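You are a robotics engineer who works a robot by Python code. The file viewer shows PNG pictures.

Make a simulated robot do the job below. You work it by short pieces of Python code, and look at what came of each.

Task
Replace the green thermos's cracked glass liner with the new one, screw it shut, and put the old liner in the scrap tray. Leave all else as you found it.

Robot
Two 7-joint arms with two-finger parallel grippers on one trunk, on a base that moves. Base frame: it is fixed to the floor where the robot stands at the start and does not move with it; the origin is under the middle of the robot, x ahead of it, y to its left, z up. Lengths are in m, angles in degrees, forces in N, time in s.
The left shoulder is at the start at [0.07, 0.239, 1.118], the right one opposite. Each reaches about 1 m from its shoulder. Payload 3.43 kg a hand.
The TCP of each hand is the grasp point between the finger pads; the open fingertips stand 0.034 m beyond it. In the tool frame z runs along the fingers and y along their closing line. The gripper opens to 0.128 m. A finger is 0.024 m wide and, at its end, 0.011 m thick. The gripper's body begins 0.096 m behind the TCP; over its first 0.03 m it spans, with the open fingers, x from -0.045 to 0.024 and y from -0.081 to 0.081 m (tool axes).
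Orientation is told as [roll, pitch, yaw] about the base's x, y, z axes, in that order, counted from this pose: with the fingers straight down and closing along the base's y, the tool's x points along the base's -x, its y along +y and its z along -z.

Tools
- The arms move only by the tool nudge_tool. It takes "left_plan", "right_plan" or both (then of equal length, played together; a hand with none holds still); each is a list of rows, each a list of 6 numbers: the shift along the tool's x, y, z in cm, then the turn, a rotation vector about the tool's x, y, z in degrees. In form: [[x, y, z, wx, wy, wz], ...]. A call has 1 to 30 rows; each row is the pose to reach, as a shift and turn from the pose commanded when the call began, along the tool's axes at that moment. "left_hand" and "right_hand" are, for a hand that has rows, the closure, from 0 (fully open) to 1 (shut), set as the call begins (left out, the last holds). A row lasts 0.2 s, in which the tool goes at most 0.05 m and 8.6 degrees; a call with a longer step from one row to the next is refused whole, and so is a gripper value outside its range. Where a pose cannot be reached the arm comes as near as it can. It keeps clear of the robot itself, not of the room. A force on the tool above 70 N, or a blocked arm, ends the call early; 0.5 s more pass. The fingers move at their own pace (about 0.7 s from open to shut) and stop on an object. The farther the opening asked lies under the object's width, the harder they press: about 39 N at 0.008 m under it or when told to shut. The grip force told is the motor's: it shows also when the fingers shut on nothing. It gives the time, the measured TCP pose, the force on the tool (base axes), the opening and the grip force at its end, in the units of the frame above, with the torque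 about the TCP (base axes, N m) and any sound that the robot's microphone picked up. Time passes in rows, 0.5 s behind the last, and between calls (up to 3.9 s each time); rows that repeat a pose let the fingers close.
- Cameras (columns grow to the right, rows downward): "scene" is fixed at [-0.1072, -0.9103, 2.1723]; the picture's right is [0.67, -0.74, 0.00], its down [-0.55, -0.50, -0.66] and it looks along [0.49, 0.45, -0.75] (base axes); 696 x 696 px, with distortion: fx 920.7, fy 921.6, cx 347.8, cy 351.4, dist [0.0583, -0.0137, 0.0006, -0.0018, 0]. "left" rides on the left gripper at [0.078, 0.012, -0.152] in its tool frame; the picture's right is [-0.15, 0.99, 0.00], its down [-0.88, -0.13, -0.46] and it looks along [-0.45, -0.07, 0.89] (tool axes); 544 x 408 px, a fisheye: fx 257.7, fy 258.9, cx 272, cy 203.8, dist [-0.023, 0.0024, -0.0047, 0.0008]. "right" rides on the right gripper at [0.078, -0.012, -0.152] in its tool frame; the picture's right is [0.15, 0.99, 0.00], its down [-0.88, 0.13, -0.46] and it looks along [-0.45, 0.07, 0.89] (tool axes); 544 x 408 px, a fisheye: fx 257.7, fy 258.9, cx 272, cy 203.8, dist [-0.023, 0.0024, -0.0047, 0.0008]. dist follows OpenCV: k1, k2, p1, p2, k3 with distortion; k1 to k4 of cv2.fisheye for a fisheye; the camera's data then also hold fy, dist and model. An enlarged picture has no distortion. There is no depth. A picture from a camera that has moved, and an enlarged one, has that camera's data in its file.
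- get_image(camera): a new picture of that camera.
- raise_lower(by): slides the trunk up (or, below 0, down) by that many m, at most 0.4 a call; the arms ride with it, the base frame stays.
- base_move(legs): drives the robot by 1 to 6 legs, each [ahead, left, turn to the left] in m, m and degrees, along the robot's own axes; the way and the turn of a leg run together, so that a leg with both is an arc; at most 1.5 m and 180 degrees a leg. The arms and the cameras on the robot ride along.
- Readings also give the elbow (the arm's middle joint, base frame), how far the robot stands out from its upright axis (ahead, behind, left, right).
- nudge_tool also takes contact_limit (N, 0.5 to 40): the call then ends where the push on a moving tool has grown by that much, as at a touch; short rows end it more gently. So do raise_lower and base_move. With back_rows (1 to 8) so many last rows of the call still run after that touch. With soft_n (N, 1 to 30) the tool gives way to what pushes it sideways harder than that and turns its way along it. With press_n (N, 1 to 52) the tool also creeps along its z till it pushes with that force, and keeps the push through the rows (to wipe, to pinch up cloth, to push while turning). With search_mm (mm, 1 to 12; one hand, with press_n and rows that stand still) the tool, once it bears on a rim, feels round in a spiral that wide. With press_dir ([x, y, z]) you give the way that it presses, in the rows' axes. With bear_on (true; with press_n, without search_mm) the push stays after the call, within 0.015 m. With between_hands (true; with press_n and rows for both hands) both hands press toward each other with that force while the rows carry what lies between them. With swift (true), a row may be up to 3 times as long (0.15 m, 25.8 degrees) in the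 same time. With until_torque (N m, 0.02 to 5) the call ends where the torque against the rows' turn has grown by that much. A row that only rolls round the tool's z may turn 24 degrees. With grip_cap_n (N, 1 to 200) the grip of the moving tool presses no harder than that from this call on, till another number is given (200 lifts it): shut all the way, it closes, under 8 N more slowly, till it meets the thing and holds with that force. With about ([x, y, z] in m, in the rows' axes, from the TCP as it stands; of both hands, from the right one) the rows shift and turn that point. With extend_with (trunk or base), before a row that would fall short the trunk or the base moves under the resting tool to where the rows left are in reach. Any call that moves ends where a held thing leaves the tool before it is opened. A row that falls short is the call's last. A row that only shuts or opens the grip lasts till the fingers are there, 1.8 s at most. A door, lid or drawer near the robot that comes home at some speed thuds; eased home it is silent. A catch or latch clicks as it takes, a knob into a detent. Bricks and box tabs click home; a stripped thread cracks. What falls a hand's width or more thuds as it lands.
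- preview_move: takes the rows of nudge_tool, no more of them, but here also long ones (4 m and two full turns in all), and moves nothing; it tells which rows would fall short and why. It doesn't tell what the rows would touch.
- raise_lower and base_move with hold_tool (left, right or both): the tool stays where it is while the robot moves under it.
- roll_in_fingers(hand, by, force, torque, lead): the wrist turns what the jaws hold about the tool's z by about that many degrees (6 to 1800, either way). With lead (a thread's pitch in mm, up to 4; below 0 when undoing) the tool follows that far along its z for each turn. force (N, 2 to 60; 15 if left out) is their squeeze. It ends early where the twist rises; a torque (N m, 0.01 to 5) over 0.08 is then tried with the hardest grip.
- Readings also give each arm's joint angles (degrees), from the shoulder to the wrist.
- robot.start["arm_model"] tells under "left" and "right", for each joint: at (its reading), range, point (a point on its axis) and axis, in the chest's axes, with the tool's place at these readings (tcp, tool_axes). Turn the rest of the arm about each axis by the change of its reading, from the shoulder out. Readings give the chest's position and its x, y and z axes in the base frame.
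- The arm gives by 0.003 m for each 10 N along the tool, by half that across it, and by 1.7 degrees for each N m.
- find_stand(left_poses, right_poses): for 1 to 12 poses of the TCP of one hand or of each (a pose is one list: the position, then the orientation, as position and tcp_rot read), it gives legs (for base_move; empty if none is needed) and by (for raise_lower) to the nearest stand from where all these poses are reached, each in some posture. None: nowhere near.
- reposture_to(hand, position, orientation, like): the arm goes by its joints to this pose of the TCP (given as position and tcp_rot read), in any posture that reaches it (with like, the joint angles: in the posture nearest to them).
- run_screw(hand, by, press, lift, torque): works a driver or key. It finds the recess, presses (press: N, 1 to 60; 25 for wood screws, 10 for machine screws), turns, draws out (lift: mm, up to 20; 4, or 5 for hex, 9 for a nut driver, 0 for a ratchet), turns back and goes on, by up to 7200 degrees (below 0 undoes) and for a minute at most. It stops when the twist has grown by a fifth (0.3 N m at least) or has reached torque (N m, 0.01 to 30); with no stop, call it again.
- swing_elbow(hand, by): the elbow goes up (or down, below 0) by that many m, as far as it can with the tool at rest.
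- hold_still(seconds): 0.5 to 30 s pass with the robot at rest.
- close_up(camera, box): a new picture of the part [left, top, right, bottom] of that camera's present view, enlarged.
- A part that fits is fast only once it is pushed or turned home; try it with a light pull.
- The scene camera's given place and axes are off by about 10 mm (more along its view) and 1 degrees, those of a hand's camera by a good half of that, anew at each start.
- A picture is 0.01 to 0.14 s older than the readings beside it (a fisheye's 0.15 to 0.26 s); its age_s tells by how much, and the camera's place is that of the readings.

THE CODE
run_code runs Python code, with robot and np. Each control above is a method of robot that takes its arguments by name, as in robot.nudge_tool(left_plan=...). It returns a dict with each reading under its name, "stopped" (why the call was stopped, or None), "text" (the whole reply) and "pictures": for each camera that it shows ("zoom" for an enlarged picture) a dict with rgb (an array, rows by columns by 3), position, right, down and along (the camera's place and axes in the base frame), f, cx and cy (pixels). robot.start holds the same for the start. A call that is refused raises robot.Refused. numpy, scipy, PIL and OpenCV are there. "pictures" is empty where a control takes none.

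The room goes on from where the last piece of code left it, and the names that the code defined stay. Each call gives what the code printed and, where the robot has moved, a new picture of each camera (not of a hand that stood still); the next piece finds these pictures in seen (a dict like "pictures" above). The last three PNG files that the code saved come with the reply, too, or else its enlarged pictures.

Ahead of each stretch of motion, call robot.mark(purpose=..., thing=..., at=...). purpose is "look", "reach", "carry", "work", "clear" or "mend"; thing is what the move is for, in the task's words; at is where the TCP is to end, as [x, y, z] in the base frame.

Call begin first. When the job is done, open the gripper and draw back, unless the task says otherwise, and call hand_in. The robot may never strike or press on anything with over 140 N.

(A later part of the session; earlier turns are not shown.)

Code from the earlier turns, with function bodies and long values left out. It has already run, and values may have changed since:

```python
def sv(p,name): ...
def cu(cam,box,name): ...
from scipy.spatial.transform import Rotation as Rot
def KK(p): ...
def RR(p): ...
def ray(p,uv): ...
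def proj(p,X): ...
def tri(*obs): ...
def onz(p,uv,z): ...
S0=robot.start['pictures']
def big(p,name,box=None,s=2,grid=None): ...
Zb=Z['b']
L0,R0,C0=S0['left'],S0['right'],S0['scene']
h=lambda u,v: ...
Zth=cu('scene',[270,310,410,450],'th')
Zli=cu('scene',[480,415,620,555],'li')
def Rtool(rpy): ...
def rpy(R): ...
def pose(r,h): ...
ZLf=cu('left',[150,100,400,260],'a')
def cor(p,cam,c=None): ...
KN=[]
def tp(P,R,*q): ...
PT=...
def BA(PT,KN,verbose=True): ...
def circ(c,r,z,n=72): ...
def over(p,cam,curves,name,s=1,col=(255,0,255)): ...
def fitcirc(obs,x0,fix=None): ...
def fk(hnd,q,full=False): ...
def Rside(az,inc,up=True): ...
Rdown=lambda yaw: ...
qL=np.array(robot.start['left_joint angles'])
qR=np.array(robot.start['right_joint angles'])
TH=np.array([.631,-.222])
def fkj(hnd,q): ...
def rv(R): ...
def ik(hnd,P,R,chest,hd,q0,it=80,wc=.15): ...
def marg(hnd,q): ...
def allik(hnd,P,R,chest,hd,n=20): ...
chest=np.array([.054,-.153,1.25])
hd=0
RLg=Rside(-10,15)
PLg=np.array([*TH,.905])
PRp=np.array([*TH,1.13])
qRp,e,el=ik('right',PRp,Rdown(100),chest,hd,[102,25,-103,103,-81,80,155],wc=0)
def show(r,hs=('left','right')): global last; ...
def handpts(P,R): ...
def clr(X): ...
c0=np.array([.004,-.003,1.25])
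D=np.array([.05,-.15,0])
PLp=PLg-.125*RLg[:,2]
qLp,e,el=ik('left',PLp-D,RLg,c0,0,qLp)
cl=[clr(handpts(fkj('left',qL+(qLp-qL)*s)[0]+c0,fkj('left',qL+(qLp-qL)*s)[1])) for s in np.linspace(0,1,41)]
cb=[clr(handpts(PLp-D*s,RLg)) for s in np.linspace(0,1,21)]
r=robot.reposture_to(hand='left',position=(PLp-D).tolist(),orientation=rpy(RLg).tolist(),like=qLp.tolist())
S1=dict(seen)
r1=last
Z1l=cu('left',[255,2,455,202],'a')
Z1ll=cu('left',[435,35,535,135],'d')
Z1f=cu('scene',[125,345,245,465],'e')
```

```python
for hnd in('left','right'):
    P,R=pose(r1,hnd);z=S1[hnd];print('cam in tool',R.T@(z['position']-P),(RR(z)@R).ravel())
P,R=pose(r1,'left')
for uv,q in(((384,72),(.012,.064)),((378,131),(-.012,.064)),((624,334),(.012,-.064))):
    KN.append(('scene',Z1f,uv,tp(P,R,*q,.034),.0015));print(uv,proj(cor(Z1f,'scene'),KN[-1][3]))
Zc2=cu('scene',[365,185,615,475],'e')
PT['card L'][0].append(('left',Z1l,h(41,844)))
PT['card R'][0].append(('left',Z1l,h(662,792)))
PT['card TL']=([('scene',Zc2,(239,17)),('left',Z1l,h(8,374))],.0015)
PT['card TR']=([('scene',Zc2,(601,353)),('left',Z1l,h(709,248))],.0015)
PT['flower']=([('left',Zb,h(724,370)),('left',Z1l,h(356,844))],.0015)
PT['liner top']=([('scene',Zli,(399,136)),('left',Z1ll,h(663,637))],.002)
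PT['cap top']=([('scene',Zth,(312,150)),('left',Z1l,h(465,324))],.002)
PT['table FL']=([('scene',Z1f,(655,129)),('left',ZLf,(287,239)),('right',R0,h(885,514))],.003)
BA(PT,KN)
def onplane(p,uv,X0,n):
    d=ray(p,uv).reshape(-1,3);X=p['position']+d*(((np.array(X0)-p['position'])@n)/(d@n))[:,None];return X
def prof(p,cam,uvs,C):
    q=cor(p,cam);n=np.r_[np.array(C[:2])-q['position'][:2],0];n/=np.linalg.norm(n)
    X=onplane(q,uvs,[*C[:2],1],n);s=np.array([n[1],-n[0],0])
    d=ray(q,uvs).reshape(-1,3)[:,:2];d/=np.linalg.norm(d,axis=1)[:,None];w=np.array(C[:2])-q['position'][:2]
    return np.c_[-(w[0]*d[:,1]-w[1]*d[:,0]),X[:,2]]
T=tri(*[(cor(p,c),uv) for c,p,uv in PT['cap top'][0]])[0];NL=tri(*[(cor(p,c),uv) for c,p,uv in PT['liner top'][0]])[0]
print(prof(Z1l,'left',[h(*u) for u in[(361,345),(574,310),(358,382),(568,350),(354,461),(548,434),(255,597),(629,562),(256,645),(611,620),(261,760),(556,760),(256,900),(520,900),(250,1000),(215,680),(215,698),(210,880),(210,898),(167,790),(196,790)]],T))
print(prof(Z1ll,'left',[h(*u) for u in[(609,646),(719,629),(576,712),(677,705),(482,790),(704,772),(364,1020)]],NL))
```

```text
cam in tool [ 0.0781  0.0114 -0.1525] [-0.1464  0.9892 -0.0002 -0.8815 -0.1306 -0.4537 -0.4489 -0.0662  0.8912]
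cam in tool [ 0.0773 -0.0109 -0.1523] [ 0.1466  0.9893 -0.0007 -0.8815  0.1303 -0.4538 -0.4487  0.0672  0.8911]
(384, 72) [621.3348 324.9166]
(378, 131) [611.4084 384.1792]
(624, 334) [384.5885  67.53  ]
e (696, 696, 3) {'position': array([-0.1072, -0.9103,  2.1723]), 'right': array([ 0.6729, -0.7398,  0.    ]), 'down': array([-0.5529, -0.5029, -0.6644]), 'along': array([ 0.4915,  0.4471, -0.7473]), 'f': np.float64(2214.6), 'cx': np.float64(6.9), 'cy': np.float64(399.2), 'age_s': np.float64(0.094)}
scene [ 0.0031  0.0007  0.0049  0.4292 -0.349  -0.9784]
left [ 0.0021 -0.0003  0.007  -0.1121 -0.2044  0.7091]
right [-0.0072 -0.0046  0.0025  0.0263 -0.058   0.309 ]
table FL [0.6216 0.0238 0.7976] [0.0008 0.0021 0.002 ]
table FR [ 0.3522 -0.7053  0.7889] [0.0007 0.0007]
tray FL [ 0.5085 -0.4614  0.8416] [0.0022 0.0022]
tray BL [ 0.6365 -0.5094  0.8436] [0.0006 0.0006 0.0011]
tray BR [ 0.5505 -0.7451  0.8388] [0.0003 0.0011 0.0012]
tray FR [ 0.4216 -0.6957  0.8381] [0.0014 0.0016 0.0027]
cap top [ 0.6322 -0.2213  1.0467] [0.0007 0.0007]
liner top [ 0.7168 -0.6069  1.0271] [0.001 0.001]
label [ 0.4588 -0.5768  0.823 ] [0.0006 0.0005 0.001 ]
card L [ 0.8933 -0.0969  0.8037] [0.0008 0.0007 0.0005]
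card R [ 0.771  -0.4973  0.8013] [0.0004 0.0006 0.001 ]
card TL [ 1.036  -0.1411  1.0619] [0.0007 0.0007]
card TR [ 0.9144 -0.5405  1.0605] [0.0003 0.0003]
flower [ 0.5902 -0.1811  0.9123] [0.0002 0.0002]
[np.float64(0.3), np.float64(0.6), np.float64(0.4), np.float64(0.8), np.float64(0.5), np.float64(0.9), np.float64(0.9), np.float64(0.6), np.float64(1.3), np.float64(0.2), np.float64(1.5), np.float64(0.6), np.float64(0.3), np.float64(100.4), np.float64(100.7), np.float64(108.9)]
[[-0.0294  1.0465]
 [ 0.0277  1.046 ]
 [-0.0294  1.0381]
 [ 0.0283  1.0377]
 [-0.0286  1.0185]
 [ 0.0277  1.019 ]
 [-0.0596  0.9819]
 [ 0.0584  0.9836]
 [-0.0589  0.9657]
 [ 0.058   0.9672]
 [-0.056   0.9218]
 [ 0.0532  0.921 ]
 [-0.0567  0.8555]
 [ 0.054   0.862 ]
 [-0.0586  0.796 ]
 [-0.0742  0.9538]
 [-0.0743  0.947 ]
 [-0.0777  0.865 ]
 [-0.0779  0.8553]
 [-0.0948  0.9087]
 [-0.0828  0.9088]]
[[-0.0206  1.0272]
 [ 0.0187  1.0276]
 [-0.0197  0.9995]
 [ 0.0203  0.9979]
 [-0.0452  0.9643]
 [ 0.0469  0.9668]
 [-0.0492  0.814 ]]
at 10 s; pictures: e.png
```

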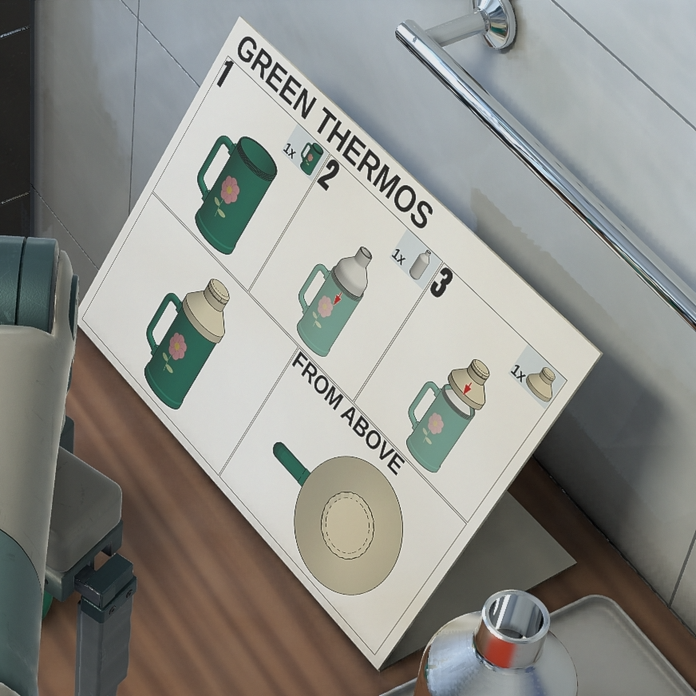

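```python
KN=KN[:-3]
P,R=pose(r1,'left')
for uv,q in(((384,72),(.012,-.064)),((378,131),(-.012,-.064)),((624,334),(.012,.064))):
    KN.append(('scene',Z1f,uv,tp(P,R,*q,.034),.0015))
BA(PT,KN,False)
T=tri(*[(cor(p,c),uv) for c,p,uv in PT['cap top'][0]])[0];TH=T[:2];print(T)
robot.mark(purpose='reach',thing='green thermos',at=[*TH.tolist(),.905])
r=robot.base_move(legs=[[.05,-.15,0]]);show(r);print(r['robot x, y, heading'],r['chest position'])
chest=np.array(r['chest position']);hd=np.degrees(np.arctan2(r['chest axes'][0][1],r['chest axes'][0][0]))
qR=np.array(r['right_joint angles'])
for zz in(1.14,1.16,1.18):
    qRp,e,el=ik('right',[*TH,zz],Rdown(100),chest,hd,[108,24,-99,99,-73,86,153],wc=0)
    cl=[clr(handpts(fkj('right',qR+(qRp-qR)*s)[0]+chest,fkj('right',qR+(qRp-qR)*s)[1])) for s in np.linspace(0,1,41)]
    print(zz,qRp,min(cl))
```

```text
scene [ 0.0017  0.0007  0.0031  0.4032 -0.401  -1.0587]
left [ 0.0021 -0.0003  0.0068 -0.109  -0.2043  0.7174]
right [-0.0072 -0.0047  0.0024  0.0476 -0.0718  0.2758]
[ 0.6324 -0.2212  1.0471]
t 11.7 stopped: None
  left [0.5118, -0.2025, 0.9387] [0.1, 74.9, 170.2] F [-0.9, 0.3, -0.1] T [-0.02, 0.01, 0.0] w 0.1278 0.2 q [36.6, 12.9, -92.8, 130.4, 139.9, 103.4, 72.2]
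  right [0.4538, -0.5979, 1.207] [0.1, 0.0, 0.1] F [0.1, -0.7, -0.6] T [-0.03, 0.01, 0.02] w 0.1278 0.1 q [-3.0, 116.4, 17.2, 121.9, -60.6, 87.0, -144.2]
[0.049, -0.1552, 0.3] [0.0523, -0.1554, 1.2479]
1.14 [109.5403  23.4775 -98.3253  97.8011 -72.1147  87.3223 152.6653] 0.035352771477325864
1.16 [110.9857  23.2998 -97.4812  96.7183 -70.5867  88.843  152.029 ] 0.051627140124781645
1.18 [112.4181  23.0645 -96.6751  95.4757 -69.108   90.3922 151.3499] 0.06699482282107282
at 12 s; pictures: scene, right, left
```

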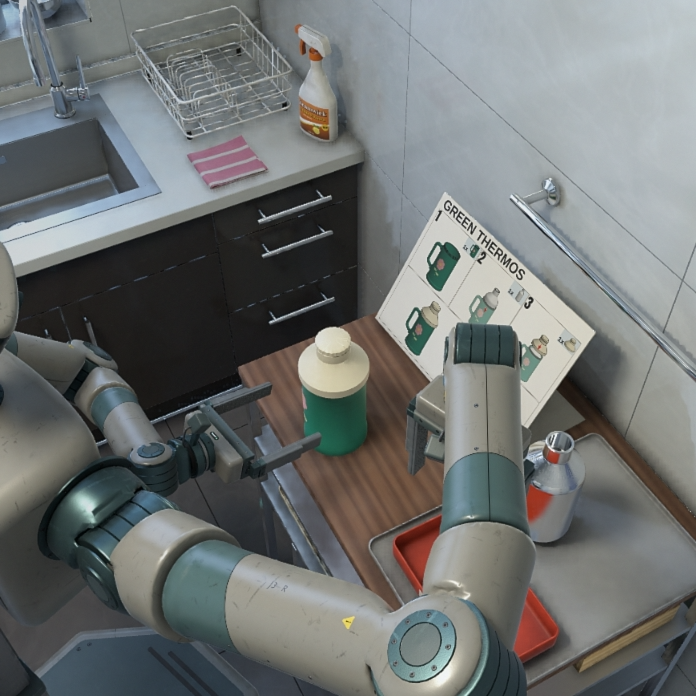

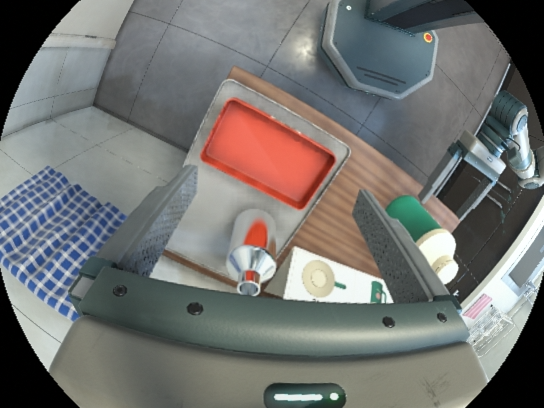

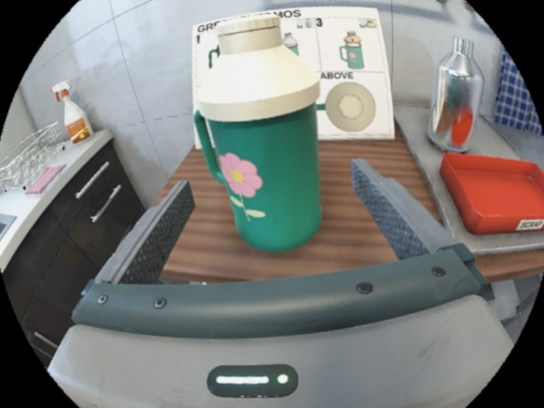

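```python
S2=dict(seen);r2=last
Z2s=cu('scene',[265,320,405,460],'x')
Z2l=cu('left',[180,8,340,168],'x')
Z2r=cu('right',[200,200,305,305],'x')
Z2rt=cu('right',[190,80,345,235],'x')
Z2lb=cu('left',[170,110,420,280],'x')
def thm(C): return [circ(C,.029,1.047),circ(C,.028,1.019),circ(C,.059,.983),circ(C,.059,.967),circ(C,.057,.8)]
over(Z2s,'scene',thm(TH),'a.png')
over(Z2l,'left',thm(TH),'b.png',2)
over(Z2r,'right',[circ(NL,.021,1.027),circ(NL,.05,.805)],'c.png',2)
```

```text
x (696, 696, 3) {'position': array([-0.1072, -0.9103,  2.1723]), 'right': array([ 0.6729, -0.7398,  0.    ]), 'down': array([-0.5529, -0.5029, -0.6644]), 'along': array([ 0.4915,  0.4471, -0.7473]), 'f': np.float64(4578.4), 'cx': np.float64(411.3), 'cy': np.float64(156.3), 'age_s': np.float64(0.07)}
x (544, 544, 3) {'position': array([ 0.3851, -0.1921,  1.0537]), 'right': array([-0.2075, -0.968 , -0.1408]), 'down': array([-0.6369,  0.2429, -0.7316]), 'along': array([ 0.7424, -0.0621, -0.667 ]), 'f': np.float64(610.5), 'cx': np.float64(314.1), 'cy': np.float64(629.0), 'age_s': np.float64(0.191)}
x (544, 544, 3) {'position': array([ 0.3761, -0.6112,  1.3585]), 'right': array([-0.1492,  0.9888,  0.0024]), 'down': array([0.8813, 0.1319, 0.4538]), 'along': array([ 0.4484,  0.0698, -0.8911]), 'f': np.float64(1231.0), 'cx': np.float64(375.6), 'cy': np.float64(18.4), 'age_s': np.float64(0.234)}
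x (544, 544, 3) {'position': array([ 0.3761, -0.6112,  1.3585]), 'right': array([-0.1492,  0.9888,  0.0024]), 'down': array([0.8813, 0.1319, 0.4538]), 'along': array([ 0.4484,  0.0698, -0.8911]), 'f': np.float64(798.4), 'cx': np.float64(288.7), 'cy': np.float64(438.7), 'age_s': np.float64(0.234)}
x (544, 544, 3) {'position': array([ 0.3851, -0.1921,  1.0537]), 'right': array([-0.2075, -0.968 , -0.1408]), 'down': array([-0.6369,  0.2429, -0.7316]), 'along': array([ 0.7424, -0.0621, -0.667 ]), 'f': np.float64(479.2), 'cx': np.float64(211.8), 'cy': np.float64(293.3), 'age_s': np.float64(0.191)}
at 12 s; pictures: a.png, b.png, c.png
```

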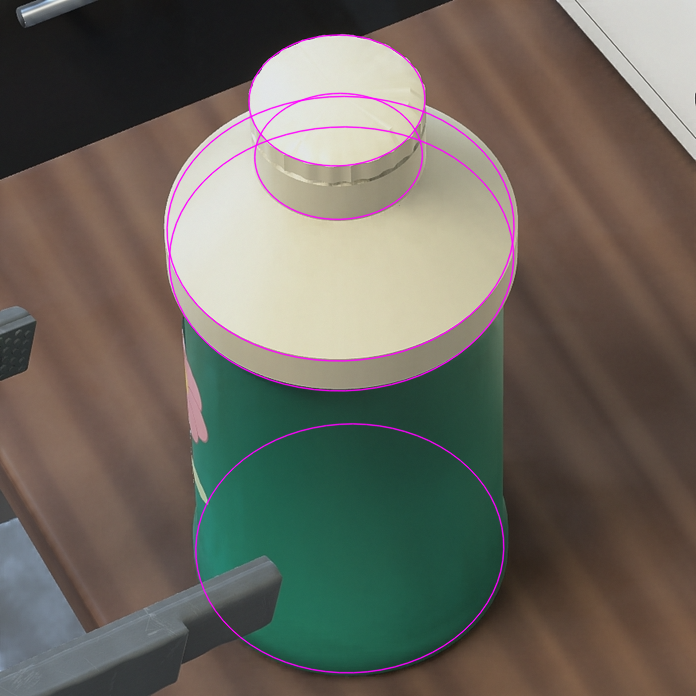

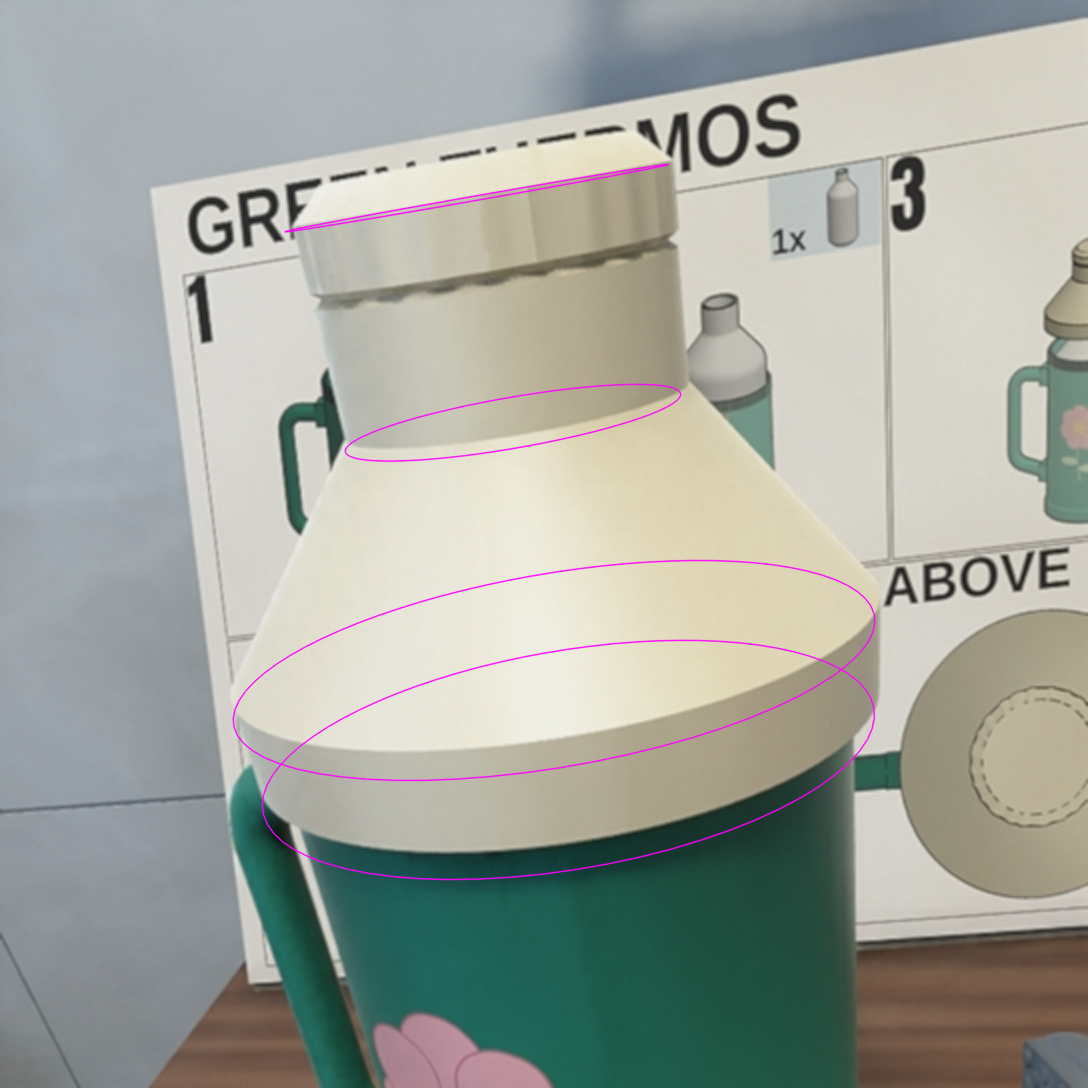

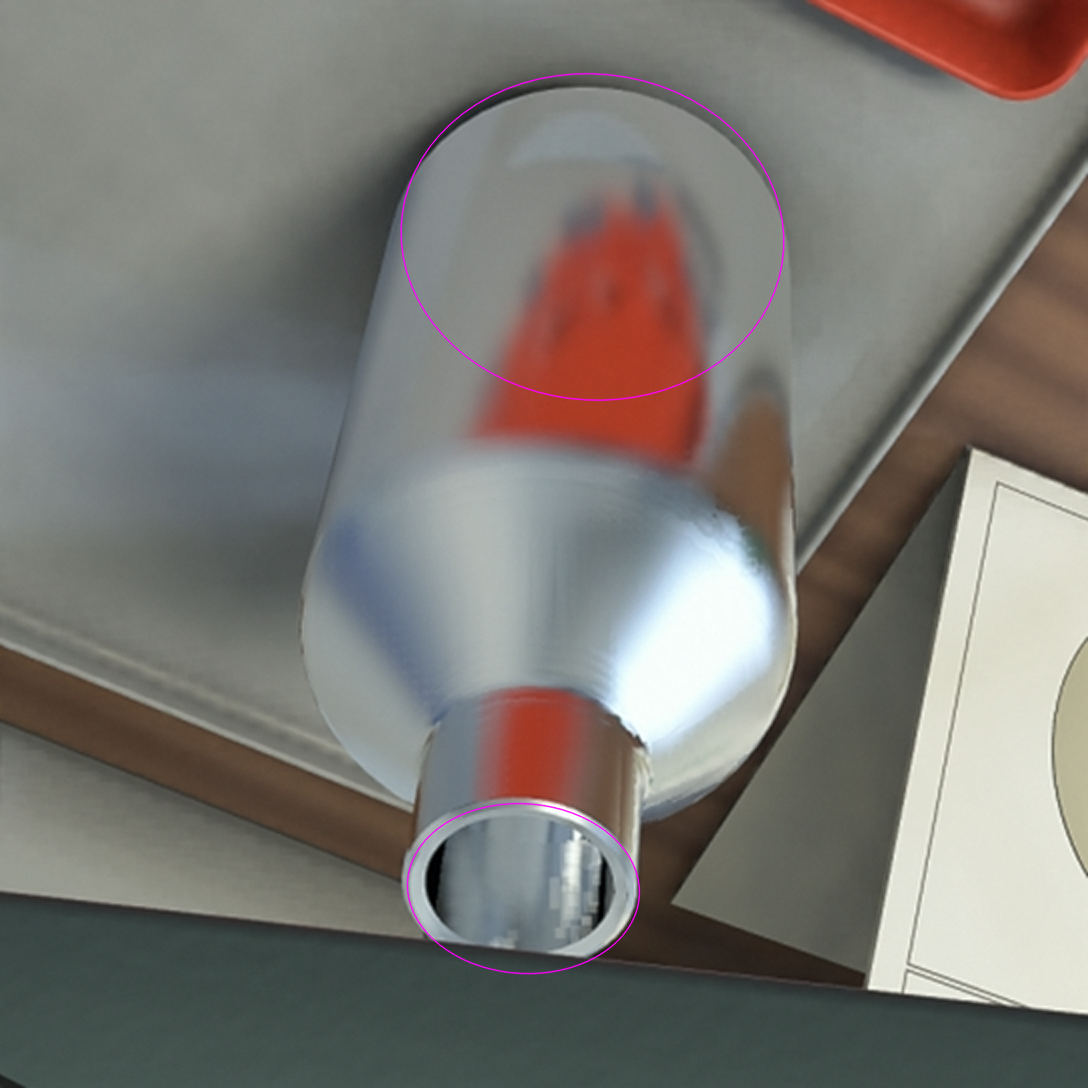

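```python
PT['card L'][0].append(('left',Z2l,h(248,985)))
PT['card TL'][0].append(('left',Z2l,h(151,188)))
PT['card R'][0].append(('right',Z2r,h(971,447)))
PT['liner top'][0].append(('right',Z2r,h(520,880)))
PT['cap top'][0].append(('left',Z2l,h(483,196)))
BA(PT,KN)
gp=lambda n:tri(*[(cor(p,c),uv) for c,p,uv in PT[n][0]])[0]
T=gp('cap top');TH=T[:2];NL=gp('liner top')
qRp,e,el=ik('right',[*TH,1.15],Rdown(95),chest,hd,[110,23,-98,97,-71,88,157],wc=0)
robot.mark(purpose='reach',thing="thermos's screw top",at=[*TH.tolist(),1.057])
r=robot.reposture_to(hand='right',position=[*TH.tolist(),1.15],orientation=[0,0,95],like=qRp.tolist());show(r);print(r['right_elbow'],r['chest position'])
```

```text
scene [ 0.0028  0.0018  0.0042  0.3662 -0.3567 -1.0791]
left [ 0.0019 -0.0001  0.0063 -0.135  -0.235   0.7148]
right [-0.007  -0.005   0.0026  0.1417 -0.0171  0.2642]
table FL [0.6219 0.0239 0.7983] [0.0003 0.0027 0.0025]
table FR [ 0.3524 -0.7045  0.7898] [0.0008 0.0008]
tray FL [ 0.5076 -0.4615  0.8439] [0.002 0.002]
tray BL [ 0.6363 -0.5092  0.8442] [0.0004 0.0004 0.0007]
tray BR [ 0.5502 -0.7448  0.8393] [0.0006 0.0009 0.0015]
tray FR [ 0.4213 -0.6952  0.8386] [0.0018 0.0015 0.0029]
cap top [ 0.6322 -0.2217  1.0474] [0.0003 0.0007 0.0005]
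liner top [ 0.7158 -0.6073  1.0274] [0.0005 0.0015 0.001 ]
label [ 0.4586 -0.5764  0.8237] [0.0003 0.0008 0.001 ]
card L [ 0.8934 -0.0967  0.8042] [0.0004 0.0004 0.0003 0.0003]
card R [ 0.7698 -0.4969  0.8026] [0.0006 0.0009 0.0009 0.0013]
card TL [ 1.0365 -0.1417  1.0627] [0.0009 0.0007 0.0007]
card TR [ 0.9139 -0.5409  1.0612] [0.0002 0.0002]
flower [ 0.5901 -0.1812  0.9125] [0.0002 0.0002]
[np.float64(0.4), np.float64(0.7), np.float64(0.6), np.float64(1.0), np.float64(0.4), np.float64(1.0), np.float64(1.0), np.float64(0.6), np.float64(0.4), np.float64(1.1), np.float64(1.6), np.float64(0.3), np.float64(0.7), np.float64(0.5), np.float64(0.3), np.float64(1.9)]
t 20.0 stopped: None
  left [0.512, -0.2027, 0.9386] [0.1, 74.9, 170.1] F [-0.7, 0.2, 0.0] T [-0.02, -0.04, -0.01] w 0.1278 0.0 q [36.5, 12.7, -92.8, 130.5, 139.8, 103.6, 71.9]
  right [0.6314, -0.221, 1.1502] [0.0, -0.1, 95.2] F [-0.1, 0.6, -0.3] T [0.0, 0.02, -0.02] w 0.1278 0.0 q [110.6, 23.9, -97.4, 98.6, -71.5, 88.3, 158.2]
[0.5035, -0.5382, 1.3847] [0.0551, -0.152, 1.248]
at 20 s; pictures: scene, right
```

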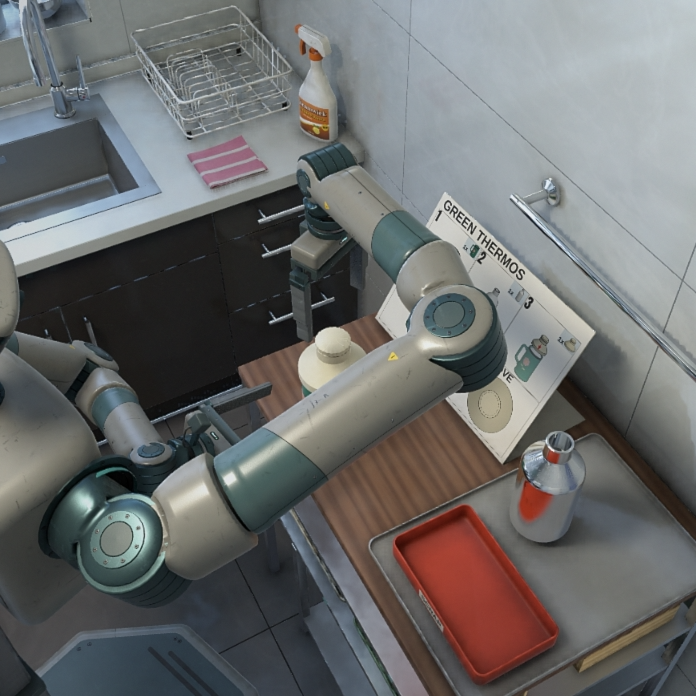

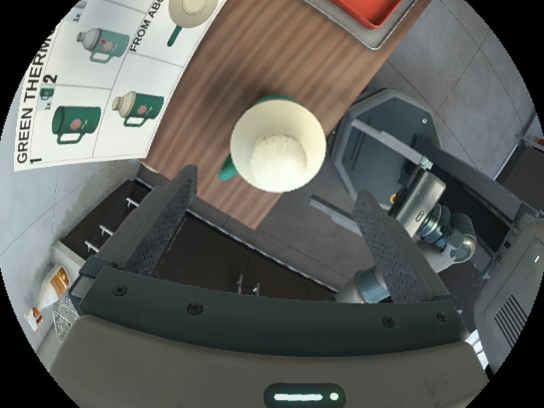

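```python
S3=dict(seen);r3=last
Z3r=cu('right',[210,80,340,210],'x')
Z3c=cu('right',[0,110,160,200],'b')
def thm(C): return [circ(C,.0293,1.0475),circ(C,.029,1.020),circ(C,.06,.986),circ(C,.06,.970),circ(C,.058,.802)]
over(Z3r,'right',thm(TH),'a.png',2)
P,R=pose(r3,'right');print(R.T@(Z3r['position']-P))
print(proj(cor(Z3c,'right'),[gp('card L'),gp('card TL')]))
print(onz(cor(S3['right'],'right'),(223,178),.94)[:2]-TH)
```

```text
x (544, 544, 3) {'position': array([ 0.6486, -0.2998,  1.3004]), 'right': array([-0.9722, -0.2342, -0.0005]), 'down': array([-0.2083,  0.8641,  0.4581]), 'along': array([-0.1069,  0.4456, -0.8889]), 'f': np.float64(963.2), 'cx': np.float64(258.6), 'cy': np.float64(518.5), 'age_s': np.float64(0.227)}
b (544, 544, 3) {'position': array([ 0.6486, -0.2998,  1.3004]), 'right': array([-0.9722, -0.2342, -0.0005]), 'down': array([-0.2083,  0.8641,  0.4581]), 'along': array([-0.1069,  0.4456, -0.8889]), 'f': np.float64(255.6), 'cx': np.float64(547.8), 'cy': np.float64(547.8), 'age_s': np.float64(0.227)}
[ 0.0798 -0.01   -0.1503]
[[406.3822 496.7771]
 [109.8792 493.3916]]
[0.0627 0.0751]
at 20 s; pictures: x.png, b.png, a.png
```

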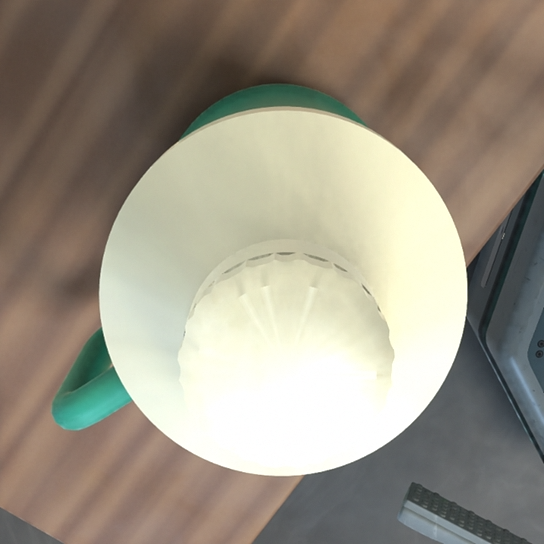

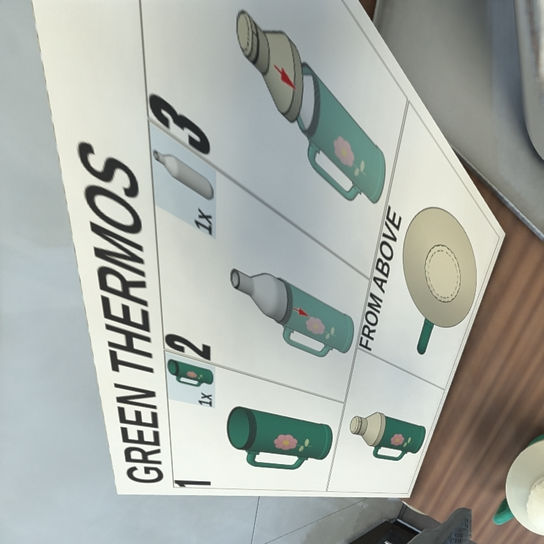

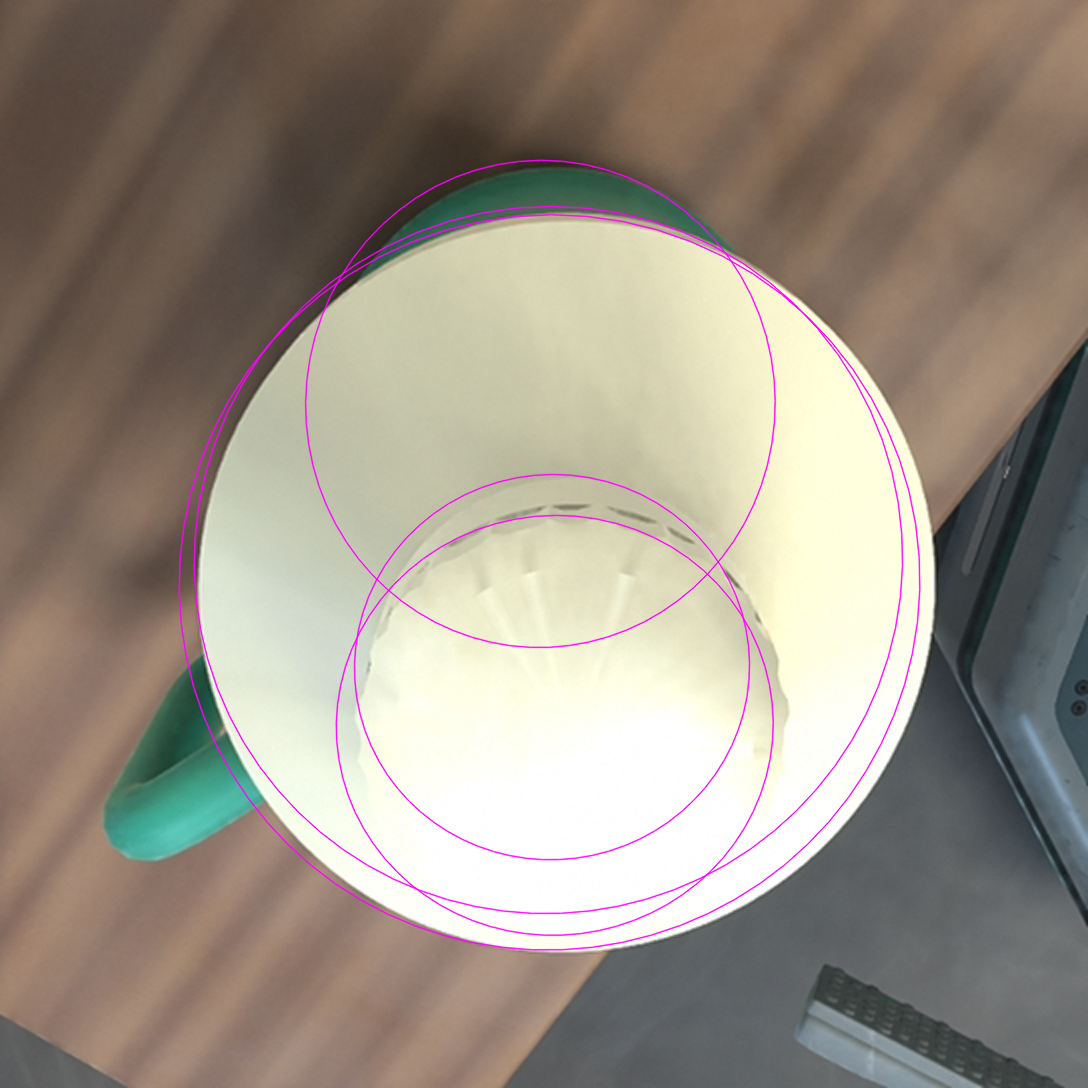

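```python
CMD={'right':(np.array([*TH,1.15]),Rdown(95)),'left':(np.array([.5119,-.2026,.9386]),Rtool([.1,74.9,170.15]))}
TH=np.array([.6315,-.2213])
def rows(hnd,poses):
    P0,R0_=CMD[hnd];out=[];prev=np.zeros(3)
    for P,R in poses:
        w=np.degrees(Rot.from_matrix(R0_.T@R).as_rotvec());n=np.linalg.norm(w)
        if n>1e-6:
            w=min([w,w-360*w/n],key=lambda v:np.linalg.norm(v-prev))
        prev=w;out.append([*(100*R0_.T@(np.array(P)-P0)),*w])
    return np.round(out,4).tolist()
def ease(n,a=.3):
    t=(np.arange(n)+.5)/n;v=np.minimum(1,np.minimum(t,1-t)/a+.08);return np.cumsum(v)/v.sum()
def line(hnd,P,R=None,n=8,a=.3):
    P0,R0_=CMD[hnd];R=R0_ if R is None else R;w=Rot.from_matrix(R0_.T@R).as_rotvec()
    return [(P0+(np.array(P)-P0)*s,R0_@Rot.from_rotvec(w*s).as_matrix()) for s in ease(n,a)]
def go(left=None,right=None,**kw):
    a={}
    if left:a['left_plan']=rows('left',left)
    if right:a['right_plan']=rows('right',right)
    r=robot.nudge_tool(**a,**kw)
    for hh,pl in(('left',left),('right',right)):
        if pl: CMD[hh]=pose(r,hh) if (r['stopped'] or 'press_n' in kw or 'soft_n' in kw) else (np.array(pl[-1][0]),pl[-1][1])
    show(r)
    known=('time','left_','right_','trunk travel','robot x','stands out','chest')
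    ex=[l for l in r['text'].splitlines() if not l.startswith(known)]
    if ex:print('  >>',ex)
    return r
hold=lambda hnd,n=1:[CMD[hnd]]*n
PLg=np.array([*TH,.905])-.008*np.array([np.cos(np.radians(-10)),np.sin(np.radians(-10)),0])
robot.mark(purpose='reach',thing='green thermos',at=PLg.tolist())
r=go(left=line('left',PLg,RLg,8),right=line('right',[*TH,1.058],None,8),left_hand=0,right_hand=.35)
r4a=r
Z4r=cu('right',[200,130,360,290],'a')
if not r['stopped'] and np.linalg.norm(r['left_contact_force'])<3:
    r=go(left=hold('left'),left_hand=1)
```

```text
t 22.1 stopped: None
  left [0.6241, -0.2193, 0.9043] [0.1, 74.9, 170.2] F [0.0, -1.1, 0.7] T [0.02, 0.01, -0.01] w 0.1278 0.0 q [36.4, 13.1, -81.0, 114.3, 146.1, 84.4, 73.8]
  right [0.6306, -0.2219, 1.058] [0.1, -0.1, 95.2] F [-0.2, 0.0, -0.1] T [0.02, 0.02, -0.02] w 0.0833 0.0 q [103.7, 24.2, -101.5, 102.2, -79.2, 81.8, 160.9]
  >> ["left joints allow a turn about the tool's z of: [280.0, -140.0]", "right joints allow a turn about the tool's z of: [10.0, -330.0]"]
a (544, 544, 3) {'position': array([ 0.649 , -0.2978,  1.2092]), 'right': array([-0.9726, -0.2326,  0.0011]), 'down': array([-0.2064,  0.8653,  0.4567]), 'along': array([-0.1072,  0.4439, -0.8896]), 'f': np.float64(809.5), 'cx': np.float64(242.5), 'cy': np.float64(249.3), 'age_s': np.float64(0.249)}
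t 23.0 stopped: None
  left [0.6239, -0.2195, 0.9043] [0.0, 74.9, 170.1] F [-1.6, -0.9, 0.0] T [0.0, -0.04, -0.02] w 0.1097 38.6 q [36.4, 13.1, -81.0, 114.3, 146.2, 84.4, 73.8]
  right [0.6305, -0.222, 1.0582] [0.1, -0.1, 95.2] F [-0.1, 0.0, 0.4] T [-0.02, 0.04, 0.0] w 0.0833 0.0 q [103.7, 24.2, -101.5, 102.1, -79.1, 81.7, 160.9]
  >> ["left joints allow a turn about the tool's z of: [280.0, -140.0]"]
at 23 s; pictures: scene, right, left, a.png
```

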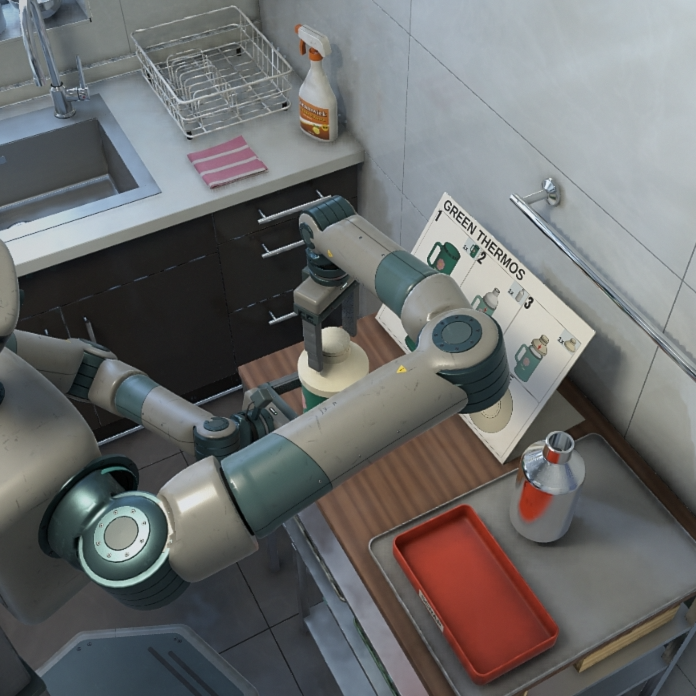

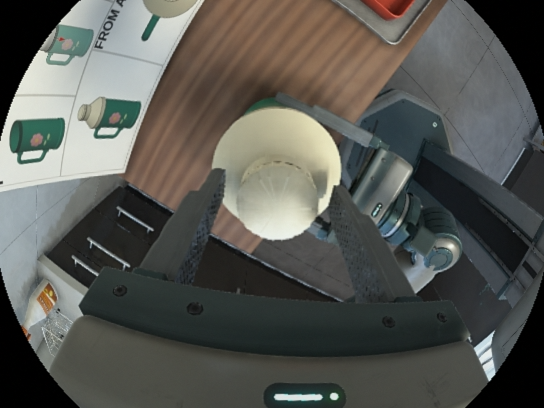

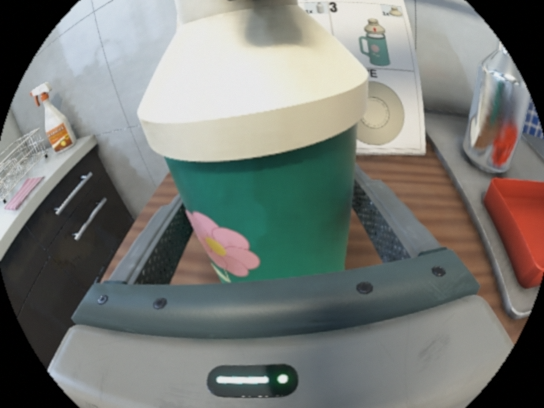

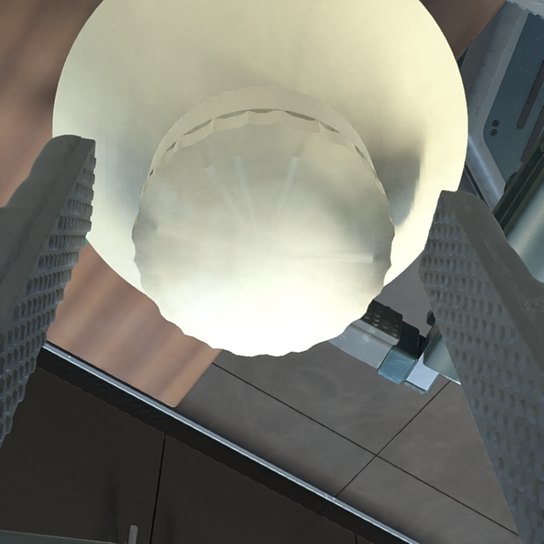

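```python
def toolpic(p,hnd):
    P,R=pose(robot.start,hnd);s=S0[hnd];q=dict(p)
    q['position']=R.T@(s['position']-P);q['right'],q['down'],q['along']=RR(s)@R
    return q
Z5r=cu('right',[200,110,360,270],'a')
Z5l=cu('left',[130,40,380,200],'b')
q=cor(toolpic(Z4r,'right'),'right')
print(onz(q,[(95,139),(92,226),(441,191),(419,270)],.034))
print(fitcirc([('right',toolpic(Z4r,'right'),[(132,235),(394,245),(262,356),(160,310),(365,310),(150,175),(250,124),(340,140),(380,185)])],[0,0,.01,.03],{3:.0293}))
print(fitcirc([('right',toolpic(Z4r,'right'),[(53,120),(468,120),(100,0),(422,0),(110,272),(405,272),(452,40),(68,45)])],[0,0,.07,.06],{3:.06}))
```

```text
a (544, 544, 3) {'position': array([ 0.6489, -0.298 ,  1.2094]), 'right': array([-0.9727, -0.2323,  0.0009]), 'down': array([-0.2062,  0.8651,  0.4572]), 'along': array([-0.1071,  0.4445, -0.8893]), 'f': np.float64(802.7), 'cx': np.float64(242.6), 'cy': np.float64(321.7), 'age_s': np.float64(0.23)}
b (544, 544, 3) {'position': array([ 0.4975, -0.2085,  1.0211]), 'right': array([-0.209 , -0.9677, -0.1413]), 'down': array([-0.6361,  0.2442, -0.732 ]), 'along': array([ 0.7427, -0.063 , -0.6666]), 'f': np.float64(422.5), 'cx': np.float64(318.0), 'cy': np.float64(457.5), 'age_s': np.float64(0.188)}
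[[ 0.0117 -0.0421  0.034 ]
 [-0.0111 -0.0413  0.034 ]
 [ 0.0111  0.0417  0.034 ]
 [-0.0109  0.0419  0.034 ]]
(array([-0.0005, -0.0006,  0.0143,  0.0293]), np.float64(0.0005772787835849405))
(array([ 0.0003, -0.0004,  0.0725,  0.06  ]), np.float64(0.0008523986204693607))
at 23 s; pictures: a.png, b.png
```

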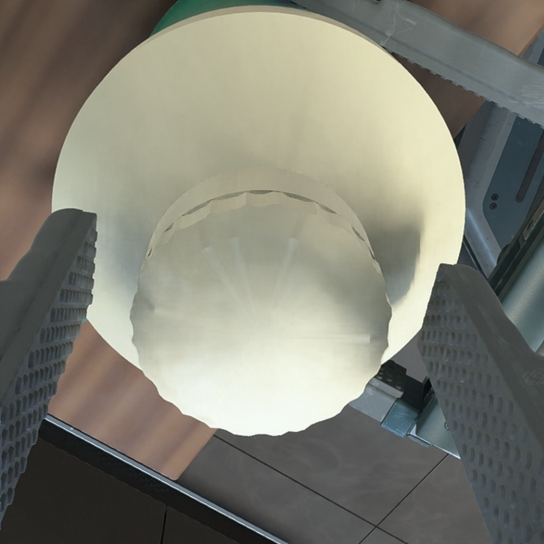

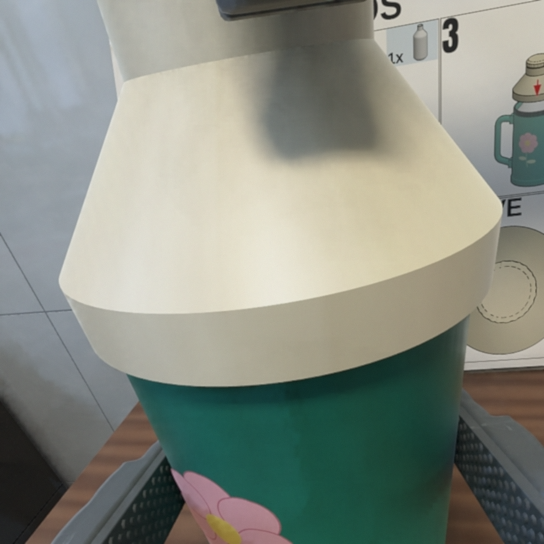

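```python
def twist(hnd,ang,n,dz=0,dxy=(0,0),a=.2):
    P0,R0_=CMD[hnd]
    return [(P0+np.array([*dxy,dz])*s,Rot.from_euler('z',ang*s,degrees=True).as_matrix()@R0_) for s in ease(n,a)]
def capedge(p,cols=(200,260,320,380)):
    im=np.asarray(p['rgb']).astype(float);g=im[...,0]/(im[...,1]+1);out=[]
    for c in cols:
        v=g[:,c-3:c+4].mean(1);k=np.where((v[:-1]>.6)&(v[1:]<=.6))[0];k=k[k>100]
        out.append(round(k[0]+(v[k[0]]-.6)/(v[k[0]]-v[k[0]+1]),1) if len(k) else None)
    return np.array(out)
def cq(cam,box,name=None):
    p=robot.close_up(camera=cam,box=box)['pictures']['zoom']
    if name:sv(p,name+'.png')
    return p
LB=[130,40,380,200]
print(capedge(Z5l))
TH=np.array([.6322,-.2213])
robot.mark(purpose='work',thing="thermos's screw top",at=[*TH.tolist(),1.058])
r=go(right=[(np.array([*TH,1.057]),CMD['right'][1])]*3,right_hand=1)
print(capedge(cq('left',LB)))
r=go(right=twist('right',90,7,dz=.00075))
print(capedge(cq('left',LB,'b')));cq('right',[200,110,360,270],'a');
```

```text
[386.9 385.3 376.6 360.7]
t 24.0 stopped: None
  left [0.6239, -0.2194, 0.9043] [0.1, 74.9, 170.1] F [0.5, 0.3, -0.2] T [-0.04, -0.09, -0.07] w 0.1097 39.0 q [36.4, 13.1, -81.0, 114.3, 146.3, 84.3, 73.8]
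  right [0.6315, -0.2215, 1.0577] [0.1, -0.2, 95.2] F [-0.3, -0.8, 3.3] T [-0.04, 0.01, -0.01] w 0.0581 38.5 q [103.6, 24.2, -101.5, 101.8, -79.1, 81.7, 160.7]
  >> ["right joints allow a turn about the tool's z of: [10.0, -330.0]"]
[387.  385.5 376.6 360.9]
t 26.0 stopped: None
  left [0.6238, -0.2195, 0.9043] [-0.3, 74.9, 170.1] F [-0.5, -1.8, 0.2] T [0.01, -0.03, 0.08] w 0.1097 39.4 q [36.4, 13.0, -81.0, 114.3, 146.1, 84.5, 73.7]
  right [0.6337, -0.2209, 1.0589] [-0.1, -0.2, -174.7] F [2.0, 2.0, 2.1] T [-0.04, -0.05, -0.03] w 0.0581 39.1 q [100.1, 24.5, -96.4, 101.6, -81.5, 86.0, 71.1]
  >> ["right joints allow a turn about the tool's z of: [100.0, -240.0]"]
[383.  381.2 372.3 356.5]
at 26 s; pictures: scene, right, b.png, a.png
```

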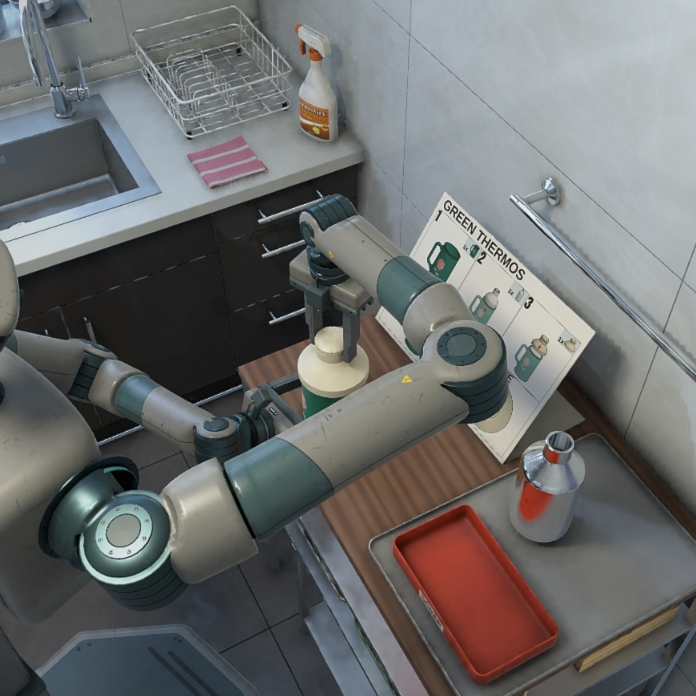

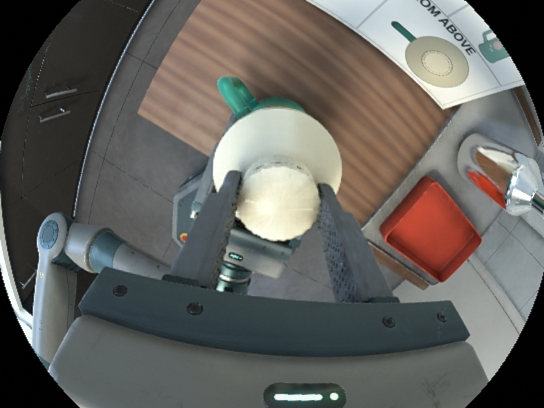

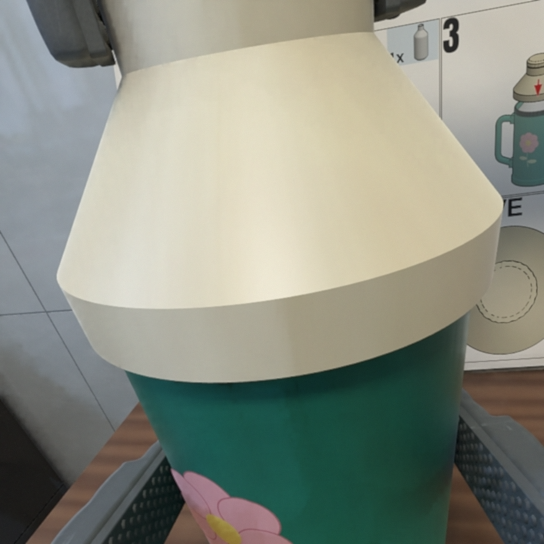

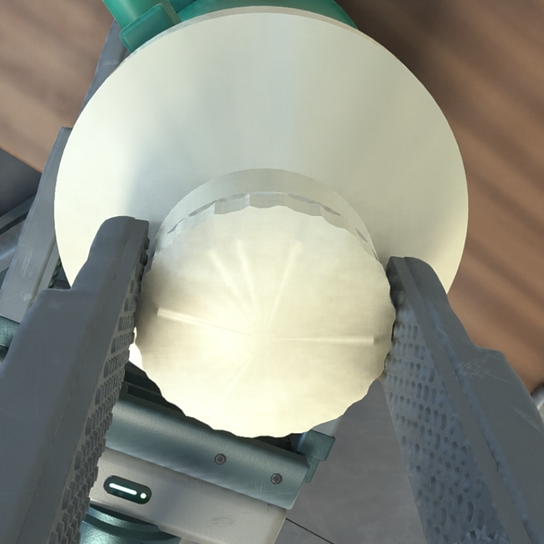

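```python
r=go(right=twist('right',235,13,dz=.0026+.0018))
print(capedge(cq('left',LB,'b')));cq('right',[200,110,360,270],'a');
```

```text
t 29.1 stopped: None
  left [0.6242, -0.2194, 0.9045] [0.0, 74.8, 170.2] F [1.5, -0.9, 0.9] T [0.02, 0.13, 0.0] w 0.1097 38.9 q [36.5, 13.0, -80.8, 114.6, 146.5, 84.6, 73.5]
  right [0.6328, -0.2225, 1.0624] [0.2, 0.2, 59.8] F [-2.2, 0.4, -0.4] T [-0.02, -0.06, -0.04] w 0.0581 38.8 q [94.2, 24.7, -87.5, 101.6, -85.5, 93.5, -162.7]
  >> ["right joints allow a turn about the tool's z of: [340.0, 0.0]"]
[372.5 369.7 360.5 345.1]
at 29 s; pictures: scene, right, b.png, a.png
```

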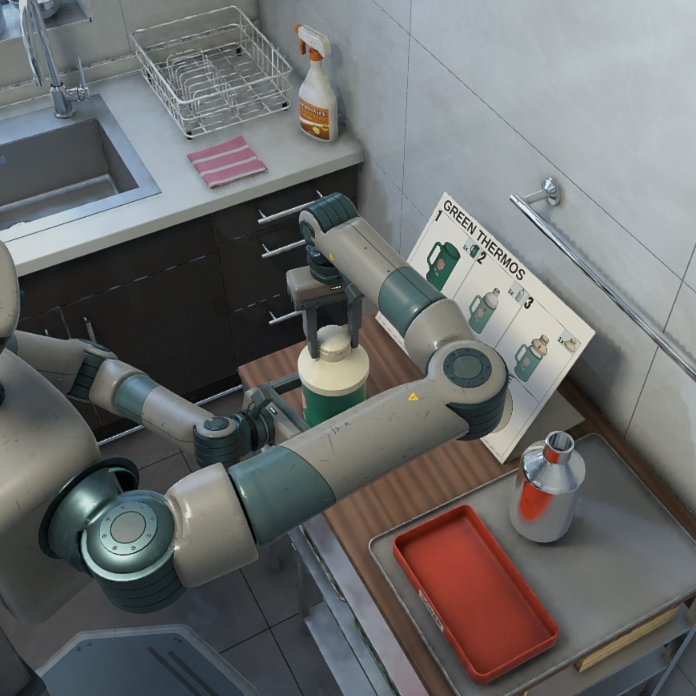

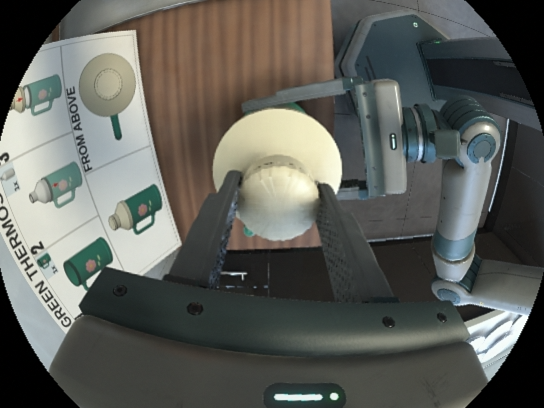

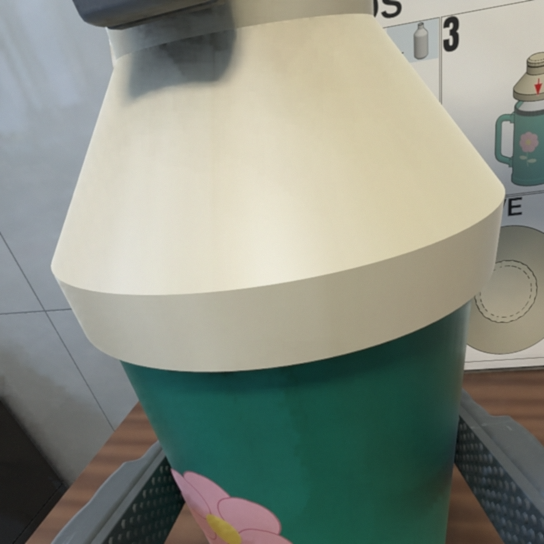

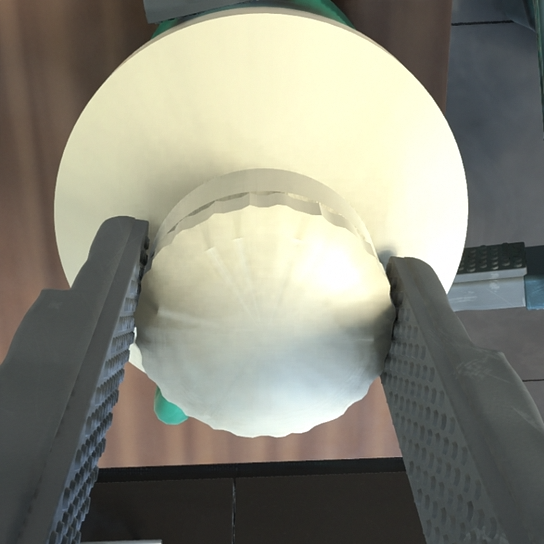

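```python
P,R=CMD['right'];keep=CMD['right']
r=go(right=[(P+[0,0,.00125*i],R) for i in (1,2,2,2)])
print(capedge(cq('left',LB,'b')))
```

```text
t 30.0 stopped: None
  left [0.624, -0.2193, 0.9045] [0.5, 74.7, 170.5] F [0.3, 0.5, 1.6] T [-0.08, 0.07, -0.02] w 0.1097 39.2 q [36.5, 13.1, -80.8, 114.8, 146.5, 84.7, 73.5]
  right [0.6327, -0.222, 1.0625] [0.0, 0.3, 59.8] F [0.3, -1.4, -7.2] T [-0.1, -0.08, -0.03] w 0.0581 39.7 q [94.2, 24.6, -87.5, 101.7, -85.4, 93.6, -162.5]
  >> ["right joints allow a turn about the tool's z of: [340.0, 0.0]"]
[372.5 369.6 360.5 344.9]
at 30 s; pictures: scene, b.png
```

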